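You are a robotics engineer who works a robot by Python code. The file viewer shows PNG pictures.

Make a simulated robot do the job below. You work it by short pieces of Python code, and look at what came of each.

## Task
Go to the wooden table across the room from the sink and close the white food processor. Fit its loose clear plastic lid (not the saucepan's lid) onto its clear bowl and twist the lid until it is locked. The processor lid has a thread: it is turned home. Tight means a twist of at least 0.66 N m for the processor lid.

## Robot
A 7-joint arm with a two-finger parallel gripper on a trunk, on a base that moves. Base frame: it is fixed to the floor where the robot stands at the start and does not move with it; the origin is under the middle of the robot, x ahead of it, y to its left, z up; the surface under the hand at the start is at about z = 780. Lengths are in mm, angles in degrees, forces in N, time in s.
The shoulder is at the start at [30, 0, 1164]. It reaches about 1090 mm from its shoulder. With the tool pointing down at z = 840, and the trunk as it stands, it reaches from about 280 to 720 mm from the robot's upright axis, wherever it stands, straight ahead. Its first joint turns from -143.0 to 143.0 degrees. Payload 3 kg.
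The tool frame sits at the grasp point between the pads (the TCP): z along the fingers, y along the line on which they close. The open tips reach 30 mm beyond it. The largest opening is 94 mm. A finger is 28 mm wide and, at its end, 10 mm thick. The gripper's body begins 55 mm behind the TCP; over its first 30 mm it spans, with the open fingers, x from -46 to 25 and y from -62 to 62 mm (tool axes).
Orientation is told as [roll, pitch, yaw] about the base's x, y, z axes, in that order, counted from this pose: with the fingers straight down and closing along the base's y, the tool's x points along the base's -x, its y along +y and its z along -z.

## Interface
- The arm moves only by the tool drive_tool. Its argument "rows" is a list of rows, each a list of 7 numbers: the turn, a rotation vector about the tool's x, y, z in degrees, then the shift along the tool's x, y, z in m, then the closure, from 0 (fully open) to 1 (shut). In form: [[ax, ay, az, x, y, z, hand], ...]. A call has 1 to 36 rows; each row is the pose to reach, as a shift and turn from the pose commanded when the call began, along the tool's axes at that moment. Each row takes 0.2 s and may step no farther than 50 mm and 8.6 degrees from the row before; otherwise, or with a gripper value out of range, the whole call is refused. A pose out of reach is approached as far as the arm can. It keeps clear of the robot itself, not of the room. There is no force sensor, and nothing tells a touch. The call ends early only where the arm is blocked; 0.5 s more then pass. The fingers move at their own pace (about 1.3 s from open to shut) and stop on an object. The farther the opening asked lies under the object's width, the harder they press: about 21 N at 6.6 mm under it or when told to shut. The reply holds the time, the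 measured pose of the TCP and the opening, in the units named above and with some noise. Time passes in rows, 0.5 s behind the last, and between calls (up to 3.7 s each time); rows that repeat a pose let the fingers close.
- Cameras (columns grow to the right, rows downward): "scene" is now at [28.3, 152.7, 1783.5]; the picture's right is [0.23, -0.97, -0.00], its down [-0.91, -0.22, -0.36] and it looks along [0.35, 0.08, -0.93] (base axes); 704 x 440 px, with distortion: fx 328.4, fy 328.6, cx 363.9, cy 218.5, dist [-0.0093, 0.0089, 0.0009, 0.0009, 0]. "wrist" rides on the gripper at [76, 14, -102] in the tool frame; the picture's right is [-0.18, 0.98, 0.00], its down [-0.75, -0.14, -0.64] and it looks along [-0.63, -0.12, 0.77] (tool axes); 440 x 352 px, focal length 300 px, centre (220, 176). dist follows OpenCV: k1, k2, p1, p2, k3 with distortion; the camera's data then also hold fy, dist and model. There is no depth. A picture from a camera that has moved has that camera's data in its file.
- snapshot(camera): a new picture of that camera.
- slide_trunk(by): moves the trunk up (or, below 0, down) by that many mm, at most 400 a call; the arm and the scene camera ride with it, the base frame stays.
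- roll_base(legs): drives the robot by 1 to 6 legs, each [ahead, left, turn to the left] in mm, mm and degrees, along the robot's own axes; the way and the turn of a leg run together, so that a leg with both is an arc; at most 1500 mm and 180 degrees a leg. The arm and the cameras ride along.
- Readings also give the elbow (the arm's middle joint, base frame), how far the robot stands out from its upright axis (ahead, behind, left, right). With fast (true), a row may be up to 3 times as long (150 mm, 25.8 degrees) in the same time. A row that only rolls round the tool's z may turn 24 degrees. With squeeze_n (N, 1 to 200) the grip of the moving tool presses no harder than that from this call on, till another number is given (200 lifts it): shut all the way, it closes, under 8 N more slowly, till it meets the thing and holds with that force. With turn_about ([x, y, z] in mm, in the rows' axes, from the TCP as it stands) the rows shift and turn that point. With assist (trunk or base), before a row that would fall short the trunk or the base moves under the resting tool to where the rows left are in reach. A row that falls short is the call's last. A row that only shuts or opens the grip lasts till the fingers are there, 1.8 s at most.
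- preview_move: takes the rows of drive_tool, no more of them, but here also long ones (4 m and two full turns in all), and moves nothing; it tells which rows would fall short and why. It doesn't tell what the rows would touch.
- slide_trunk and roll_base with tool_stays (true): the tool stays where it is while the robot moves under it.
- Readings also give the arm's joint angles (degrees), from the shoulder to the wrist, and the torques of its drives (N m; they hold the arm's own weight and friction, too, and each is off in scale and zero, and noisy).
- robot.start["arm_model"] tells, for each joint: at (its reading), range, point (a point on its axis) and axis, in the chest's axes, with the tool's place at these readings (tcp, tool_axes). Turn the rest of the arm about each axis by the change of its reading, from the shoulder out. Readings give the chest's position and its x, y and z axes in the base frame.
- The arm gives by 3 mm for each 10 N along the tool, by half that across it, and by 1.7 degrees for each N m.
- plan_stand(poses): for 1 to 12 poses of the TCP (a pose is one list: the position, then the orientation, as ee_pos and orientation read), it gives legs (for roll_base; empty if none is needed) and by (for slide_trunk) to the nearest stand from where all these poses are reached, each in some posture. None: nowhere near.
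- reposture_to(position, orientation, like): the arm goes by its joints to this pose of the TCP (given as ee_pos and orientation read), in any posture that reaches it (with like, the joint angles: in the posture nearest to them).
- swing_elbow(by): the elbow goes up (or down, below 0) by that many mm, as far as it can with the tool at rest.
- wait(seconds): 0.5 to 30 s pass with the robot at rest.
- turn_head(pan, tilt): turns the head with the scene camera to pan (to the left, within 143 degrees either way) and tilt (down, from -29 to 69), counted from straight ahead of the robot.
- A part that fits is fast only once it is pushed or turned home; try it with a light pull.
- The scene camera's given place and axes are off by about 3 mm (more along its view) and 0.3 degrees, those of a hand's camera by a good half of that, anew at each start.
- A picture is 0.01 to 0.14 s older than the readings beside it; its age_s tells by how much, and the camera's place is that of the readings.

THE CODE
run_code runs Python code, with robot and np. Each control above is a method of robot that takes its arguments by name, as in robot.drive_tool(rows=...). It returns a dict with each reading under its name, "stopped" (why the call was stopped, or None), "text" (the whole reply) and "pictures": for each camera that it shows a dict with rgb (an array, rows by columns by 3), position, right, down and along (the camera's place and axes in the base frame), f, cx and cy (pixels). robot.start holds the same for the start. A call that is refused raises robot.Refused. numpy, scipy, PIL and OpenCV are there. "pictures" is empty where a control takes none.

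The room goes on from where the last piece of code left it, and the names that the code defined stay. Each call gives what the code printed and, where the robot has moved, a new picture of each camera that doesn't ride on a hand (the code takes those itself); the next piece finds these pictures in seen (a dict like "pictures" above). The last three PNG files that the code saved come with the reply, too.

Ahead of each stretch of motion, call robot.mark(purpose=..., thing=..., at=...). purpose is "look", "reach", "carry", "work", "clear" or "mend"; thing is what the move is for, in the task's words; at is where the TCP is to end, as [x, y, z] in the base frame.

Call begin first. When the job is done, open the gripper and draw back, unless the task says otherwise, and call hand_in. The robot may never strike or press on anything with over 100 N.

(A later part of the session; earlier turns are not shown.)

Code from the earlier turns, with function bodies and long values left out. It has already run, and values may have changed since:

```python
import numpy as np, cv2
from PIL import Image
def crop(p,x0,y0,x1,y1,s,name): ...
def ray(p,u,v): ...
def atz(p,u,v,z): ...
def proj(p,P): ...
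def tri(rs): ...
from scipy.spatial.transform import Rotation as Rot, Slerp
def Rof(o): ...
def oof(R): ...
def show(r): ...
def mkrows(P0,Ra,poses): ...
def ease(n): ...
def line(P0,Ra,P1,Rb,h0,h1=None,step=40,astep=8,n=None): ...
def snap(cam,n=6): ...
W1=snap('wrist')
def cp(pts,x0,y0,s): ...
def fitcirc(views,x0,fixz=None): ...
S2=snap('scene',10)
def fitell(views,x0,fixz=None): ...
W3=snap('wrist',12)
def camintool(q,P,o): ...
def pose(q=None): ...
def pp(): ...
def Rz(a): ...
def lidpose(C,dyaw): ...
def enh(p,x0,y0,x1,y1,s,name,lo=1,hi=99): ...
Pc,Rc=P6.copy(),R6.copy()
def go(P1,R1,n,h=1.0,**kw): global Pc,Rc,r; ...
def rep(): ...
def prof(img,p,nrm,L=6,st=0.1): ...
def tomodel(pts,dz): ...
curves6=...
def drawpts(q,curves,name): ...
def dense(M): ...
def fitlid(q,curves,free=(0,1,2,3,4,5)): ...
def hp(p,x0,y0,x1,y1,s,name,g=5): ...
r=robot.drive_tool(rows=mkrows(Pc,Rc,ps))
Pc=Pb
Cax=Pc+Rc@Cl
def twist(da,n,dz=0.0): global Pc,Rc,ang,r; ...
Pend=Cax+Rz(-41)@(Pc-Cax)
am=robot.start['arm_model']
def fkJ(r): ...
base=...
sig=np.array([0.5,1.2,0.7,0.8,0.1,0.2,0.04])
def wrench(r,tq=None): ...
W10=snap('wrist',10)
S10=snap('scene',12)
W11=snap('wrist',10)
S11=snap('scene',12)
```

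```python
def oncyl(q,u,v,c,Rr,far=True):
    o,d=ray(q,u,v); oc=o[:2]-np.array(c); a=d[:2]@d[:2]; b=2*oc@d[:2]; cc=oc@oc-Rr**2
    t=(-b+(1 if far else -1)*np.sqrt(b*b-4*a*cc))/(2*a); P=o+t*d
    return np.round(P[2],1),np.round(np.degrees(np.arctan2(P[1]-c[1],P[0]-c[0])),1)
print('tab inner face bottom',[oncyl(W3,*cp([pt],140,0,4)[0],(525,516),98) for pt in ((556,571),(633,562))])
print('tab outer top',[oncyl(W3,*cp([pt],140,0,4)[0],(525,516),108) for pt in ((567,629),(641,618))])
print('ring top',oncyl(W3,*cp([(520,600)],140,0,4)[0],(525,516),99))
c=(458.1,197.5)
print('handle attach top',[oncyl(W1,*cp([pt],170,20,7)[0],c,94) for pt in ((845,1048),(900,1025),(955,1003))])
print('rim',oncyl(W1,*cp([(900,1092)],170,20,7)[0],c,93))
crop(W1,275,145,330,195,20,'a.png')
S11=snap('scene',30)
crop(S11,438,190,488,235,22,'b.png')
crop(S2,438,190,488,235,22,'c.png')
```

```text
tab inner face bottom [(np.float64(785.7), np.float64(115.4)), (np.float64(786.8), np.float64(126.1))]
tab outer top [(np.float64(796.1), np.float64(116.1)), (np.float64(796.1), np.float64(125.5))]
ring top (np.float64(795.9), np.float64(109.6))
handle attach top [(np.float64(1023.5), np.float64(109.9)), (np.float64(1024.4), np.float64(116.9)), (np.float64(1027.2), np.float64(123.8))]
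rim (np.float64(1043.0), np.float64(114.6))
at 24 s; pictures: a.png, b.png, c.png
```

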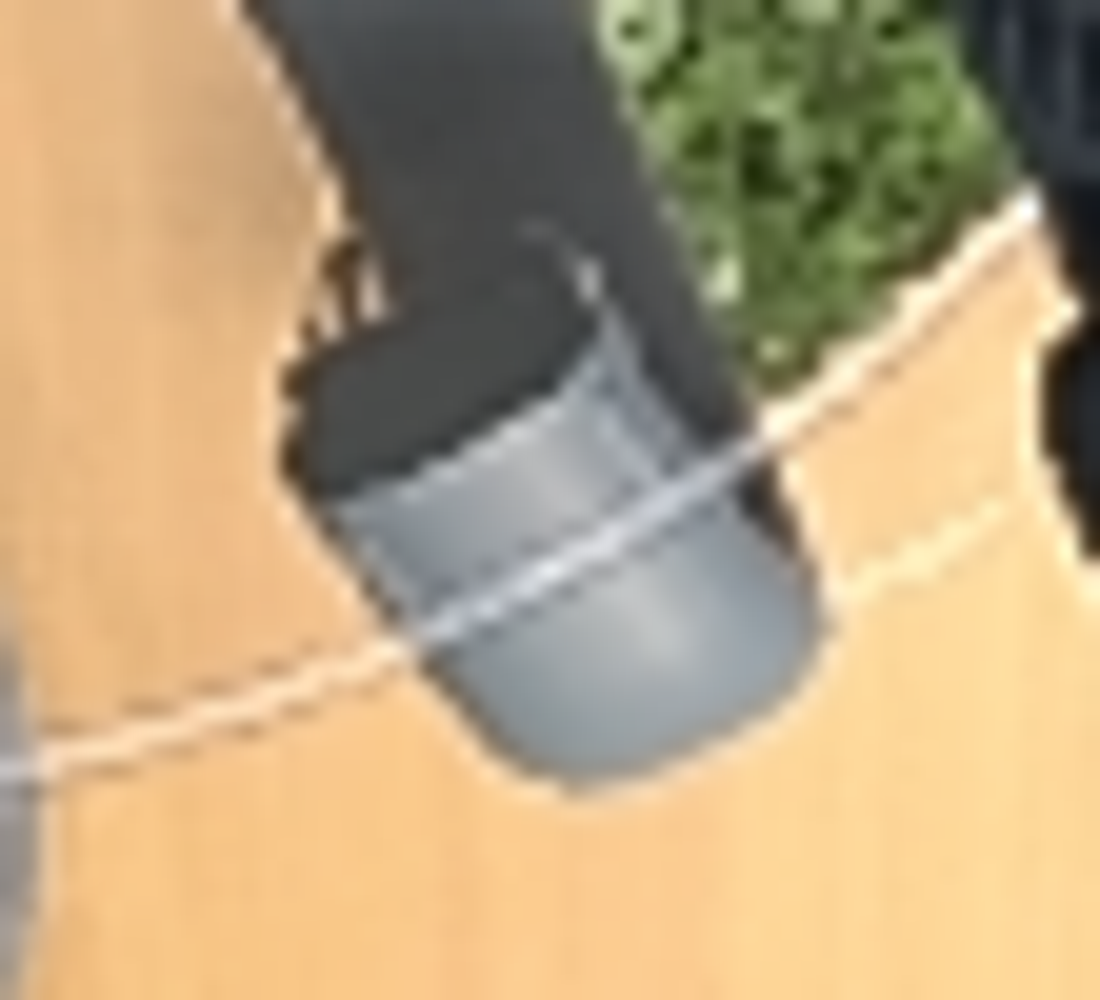

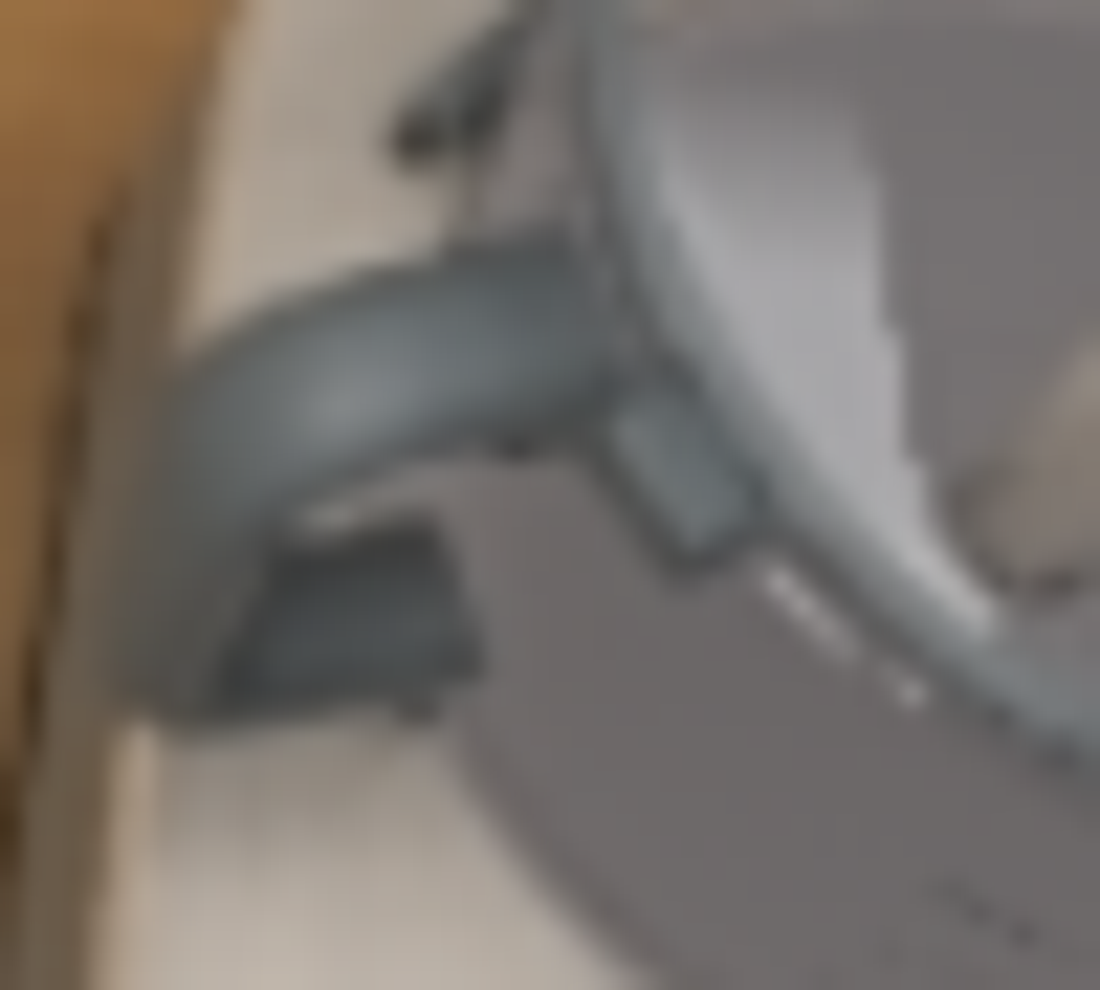

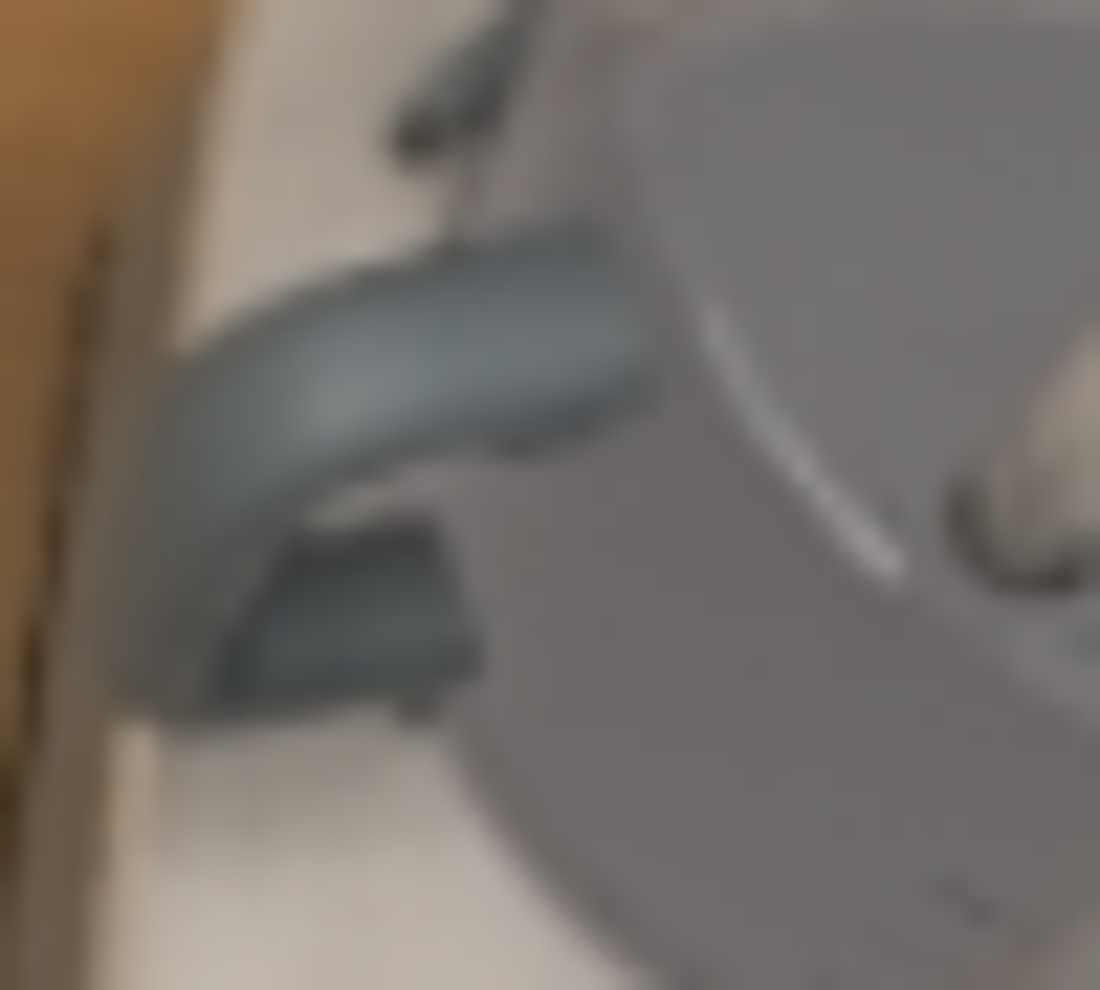

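```python
robot.mark(purpose='work',thing='try the locked processor lid with a light pull',at=(Cax+Rz(1.2)@(Pc-Cax)+[0,0,4.2]).tolist())
twist(-1.2,2,4.2); print(wrench(r))
W12=snap('wrist',10)
drawpts(W12,[c[0] for c in curves6.values()],'a.png')
S12=snap('scene',30); crop(S12,420,140,560,280,8,'s.png'); crop(S12,438,190,488,235,22,'b.png')
```

```text
ang 29 stopped None err [-1.   3.9 -2.5] (tool [-3.8 -1.5  2.5]) rot [-0.01  0.03  0.22] ring [ 455.2  197.3 1046.5] open 53.5 tq [2.13, -23.0, -4.24, -16.73, -1.02, -0.68, 0.62] q7 -112.9
(array([ 6.82, -6.14,  4.62,  0.1 ,  0.95, -0.51]), 'cw twist 0.95 +- 0.06')
at 25 s; pictures: scene, a.png, s.png, b.png
```

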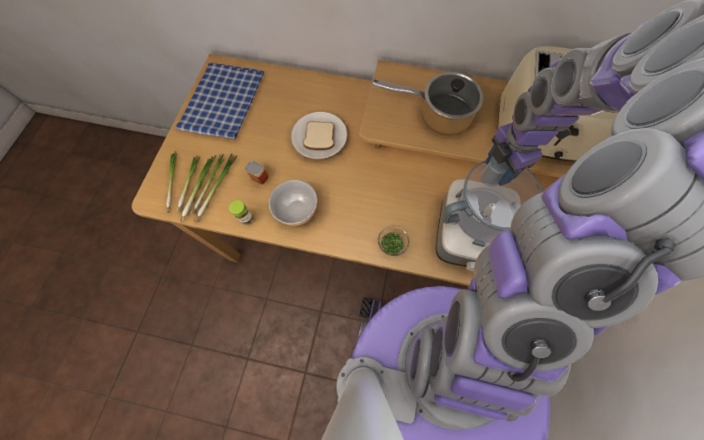

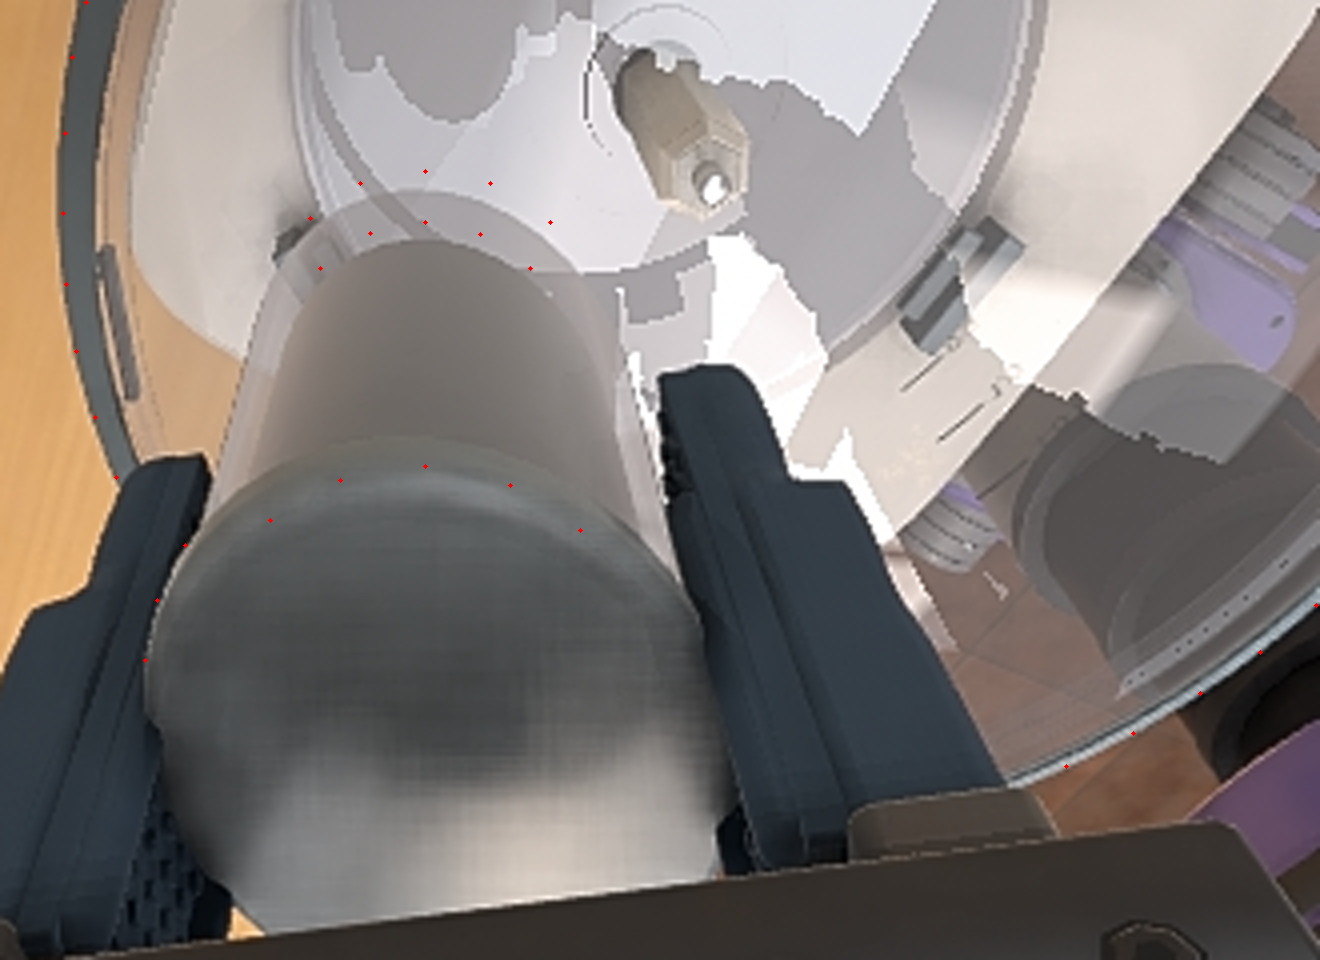

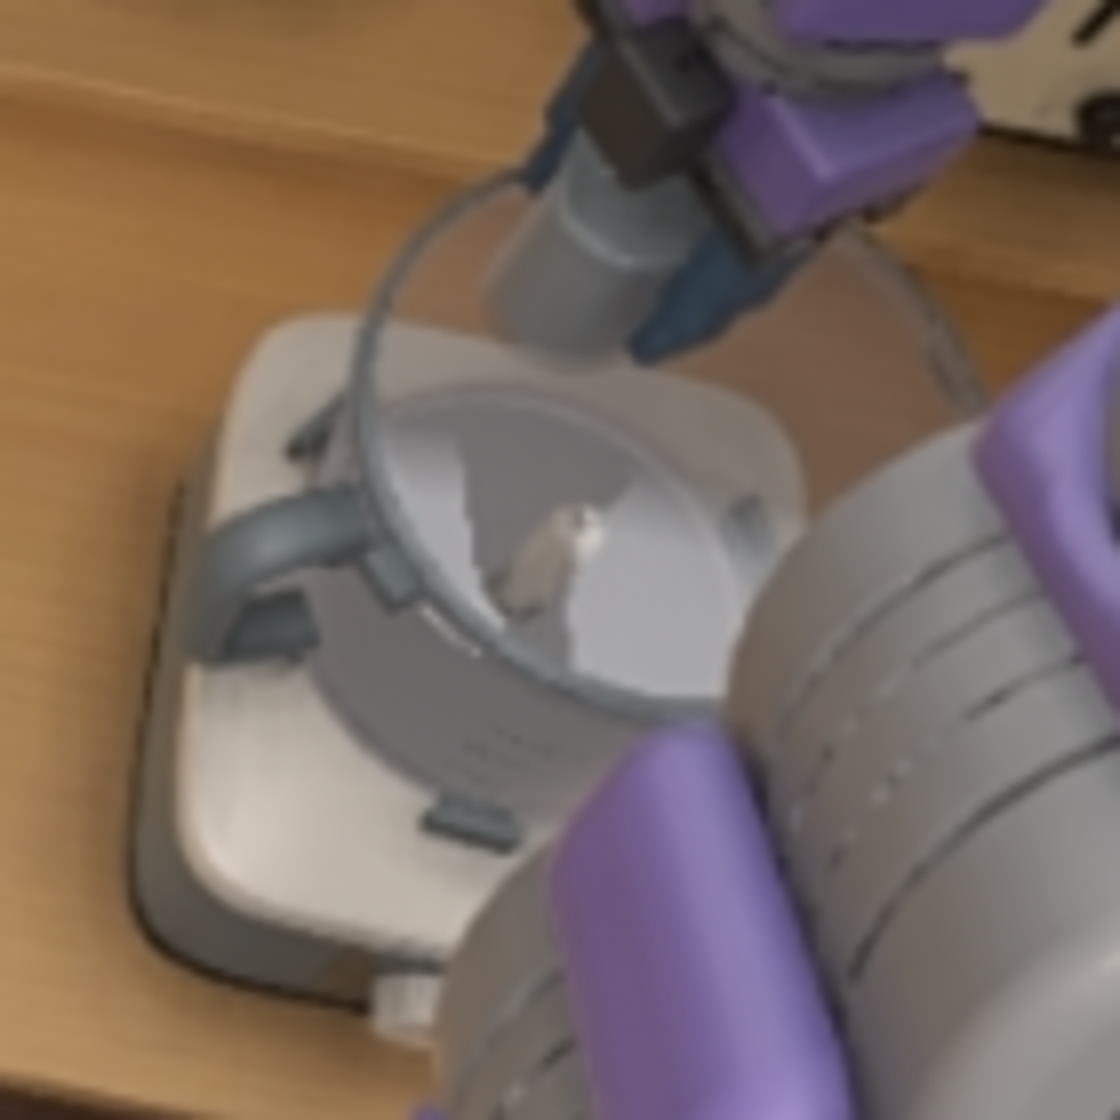

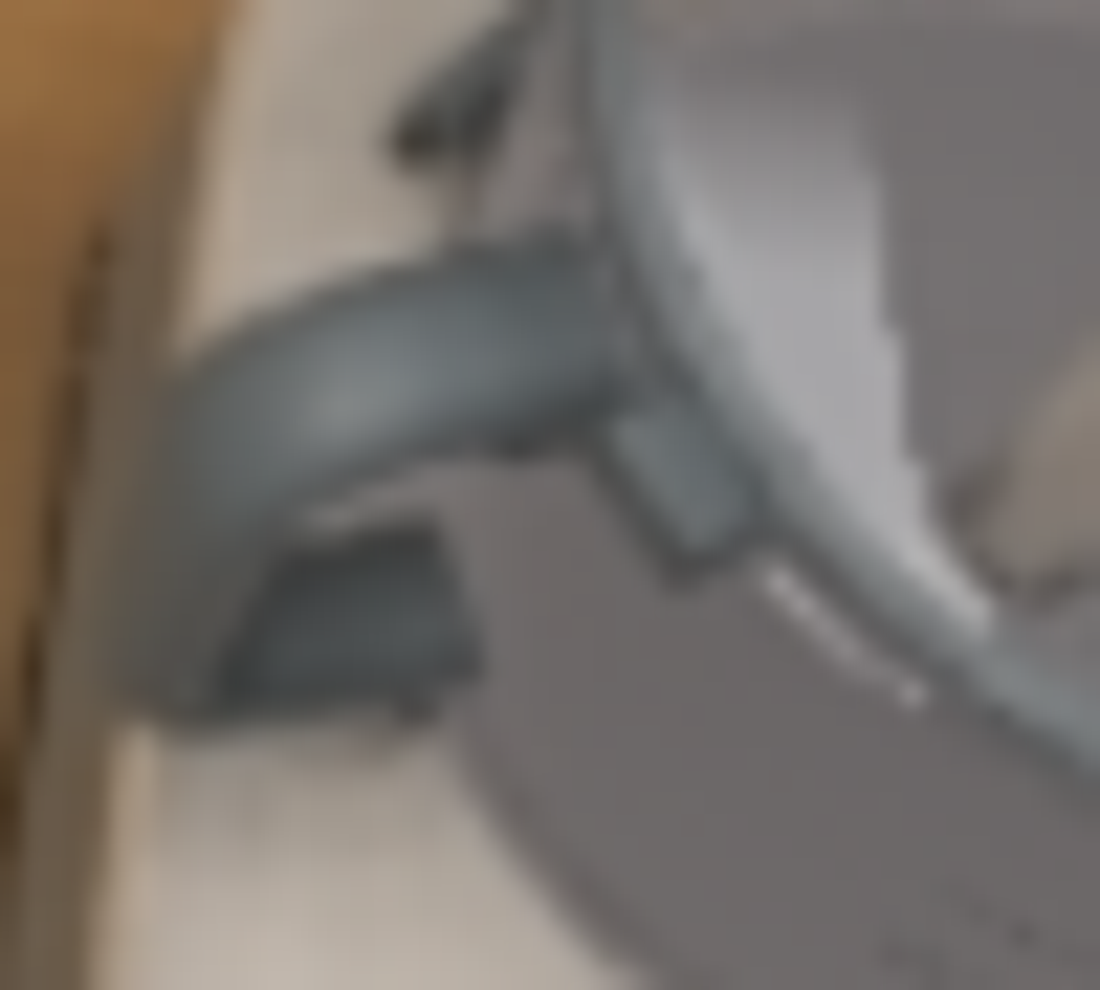

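```python
Pup=Pc+[0,0,70]; Pend=Pc+[10,-45,150]
ps=[(Pc,Rc,0.0)]+[(Pc+[0,0,z],Rc,0.0) for z in (10,32,60)]+[(Pc+d,Rc,0.0) for d in ([2,-7,90],[5,-20,117],[8,-35,138],[10,-45,150])]
robot.mark(purpose='clear',thing='locked processor lid',at=Pend.tolist())
r=robot.drive_tool(rows=mkrows(Pc,Rc,ps)); Pc=Pend; show(r)
W13=snap('wrist',12); crop(W13,0,0,440,352,3,'w.png')
S13=snap('scene',20); crop(S13,420,120,560,280,7,'s.png')
```

```text
stopped None
t 27.4
ee_pos [507.7, 176.5, 1254.3]
orientation [-0.3, 0.3, 125.5]
opening 94.1
joint angles [-4.0, 7.6, 18.6, 21.9, -36.8, 22.8, -123.0]
joint torques [-0.61, -13.13, -4.56, -2.96, -0.14, -0.05, 0.2]
robot x, y, heading [4.6, 299.5, -0.1]
chest position [1.8, 297.7, 1250.1]
at 27 s; pictures: scene, w.png, s.png
```

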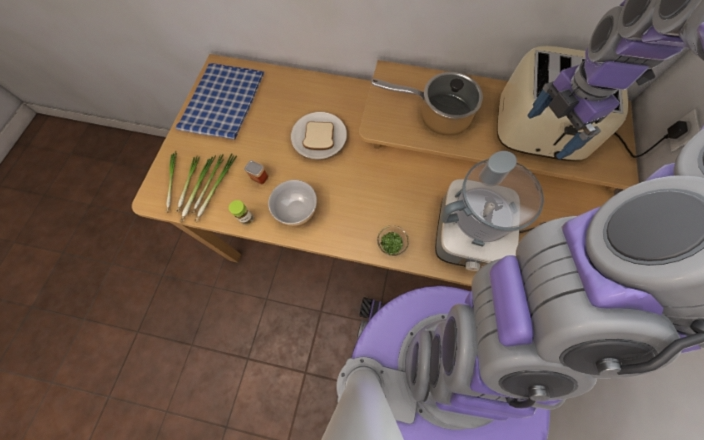

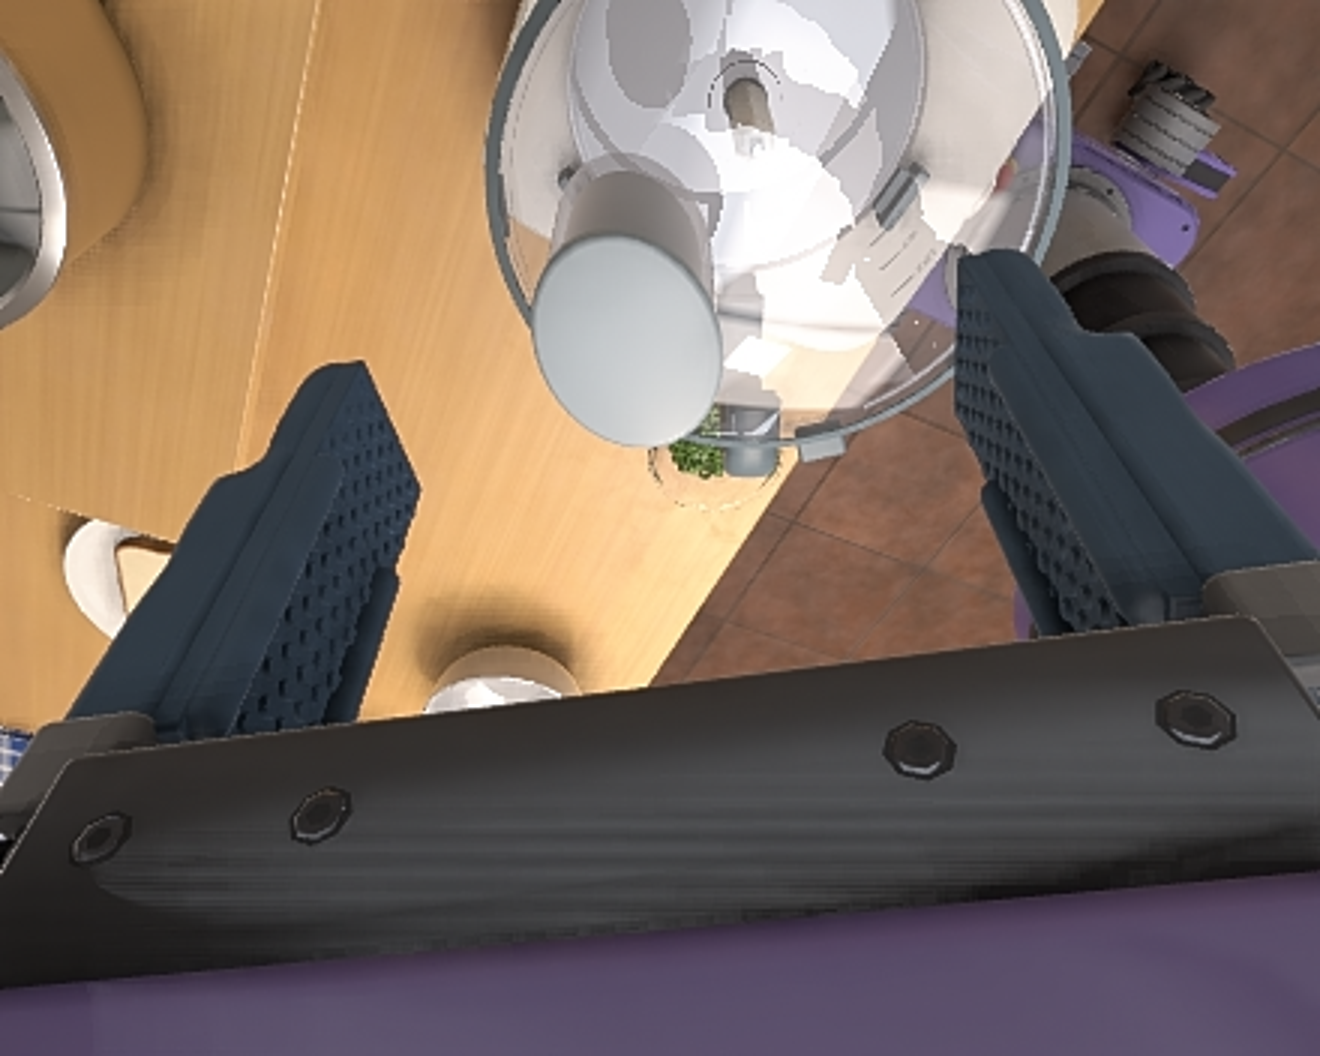

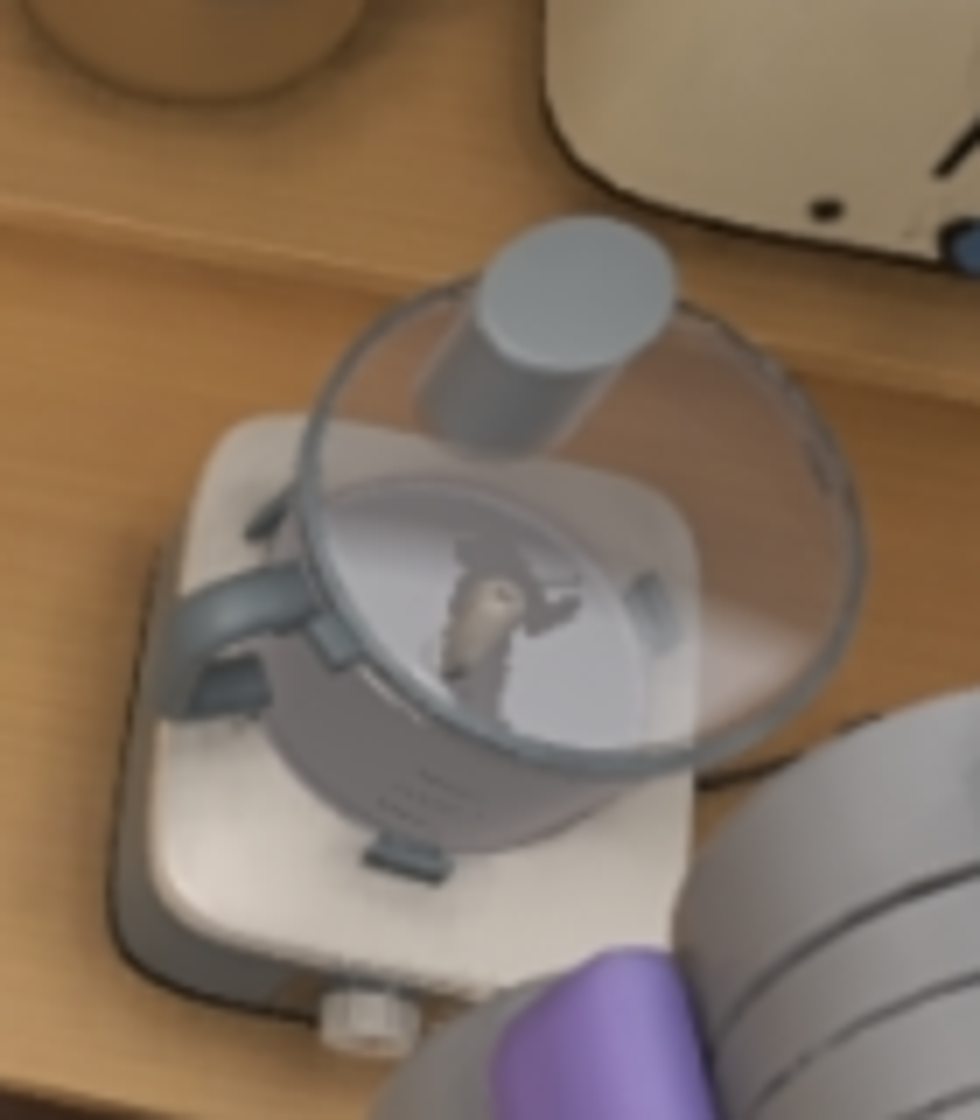

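```python
ring13=cp([(540,10),(505,75),(490,150),(495,220),(520,290),(720,441),(780,443),(870,422),(930,385),(1050,215),(1065,140),(1055,70),(1030,12)],0,0,3)
print('ring',fitcirc([(W13,ring13,1)],[457,196,1047,97],fixz=1046.5))
tube13=cp([(531,330),(543,280),(575,245),(615,234),(660,248),(700,290),(722,355),(712,405),(680,437),(635,446),(585,428),(547,385)],0,0,3)
print('tube',fitell([(W13,tube13,1)],[497,226,1122,27,35,40],fixz=1122.5))
P=atz(W13,823/3,447/3,1047.5); print('tab angle',np.degrees(np.arctan2(P[1]-196,P[0]-457)))
d=np.abs(S13['rgb'].astype(float)-S2['rgb'].astype(float)).max(2)
Image.fromarray(np.clip(d*4,0,255).astype(np.uint8)).resize((1408,880)).save('a.png')
crop(S13,438,190,488,235,22,'b.png')
```

```text
ring (array([ 457.9,  195.8, 1047. ,   96.8]), np.float64(0.87))
tube (array([ 495.9,  227.2, 7368. ,   26.9,   34.6,   40.2]), np.float64(0.26))
tab angle 131.14576007190198
at 27 s; pictures: a.png, b.png
```

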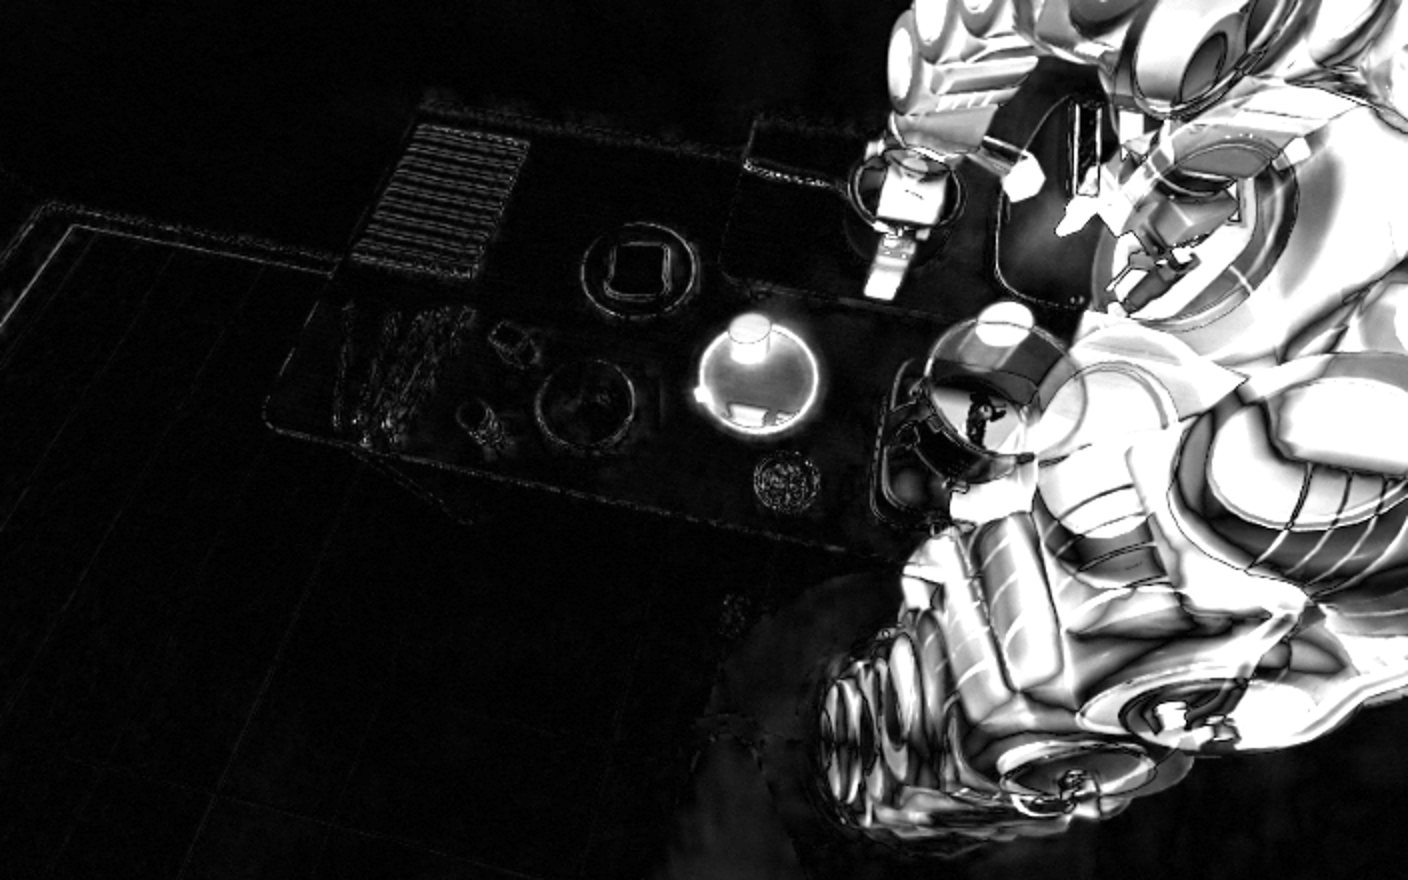

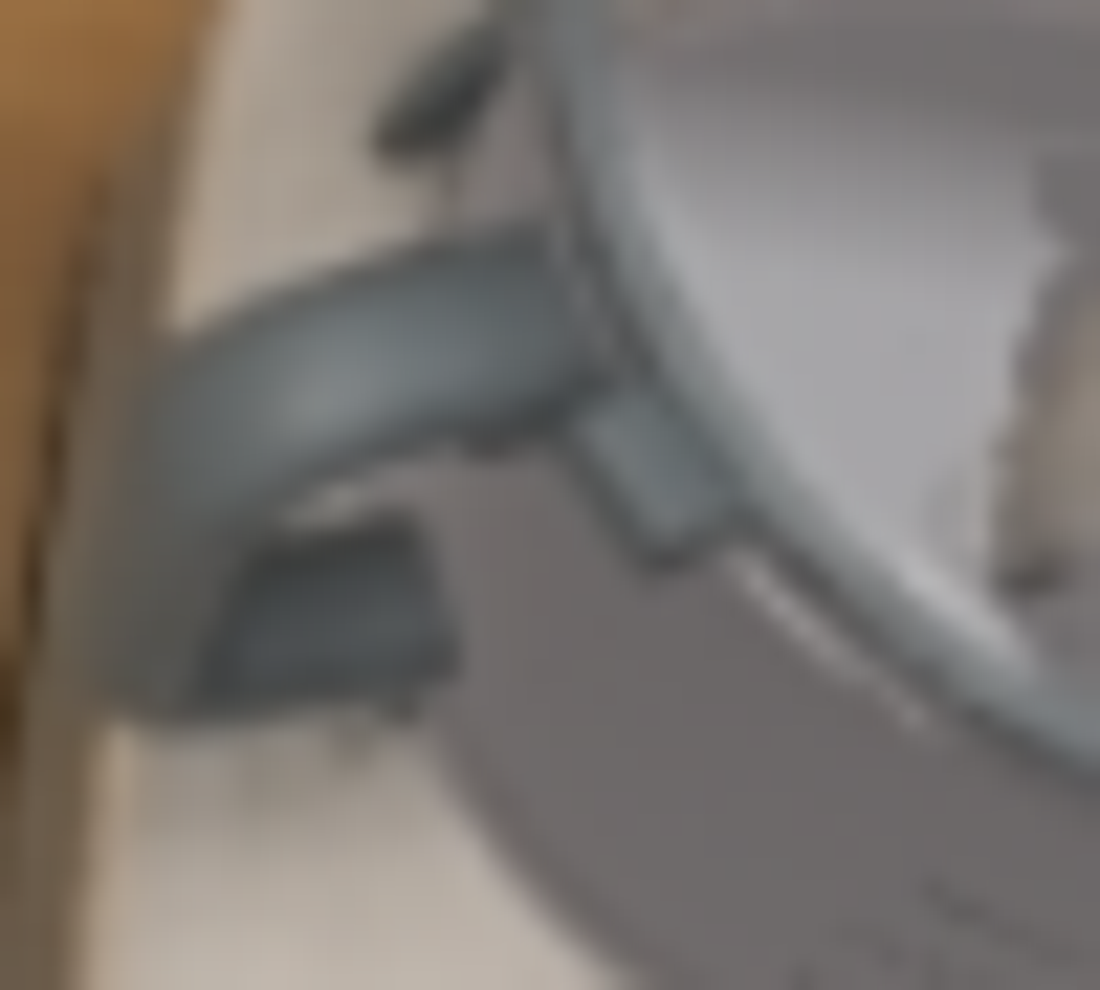

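Request:
hand_in()

```text
Handed in.
```

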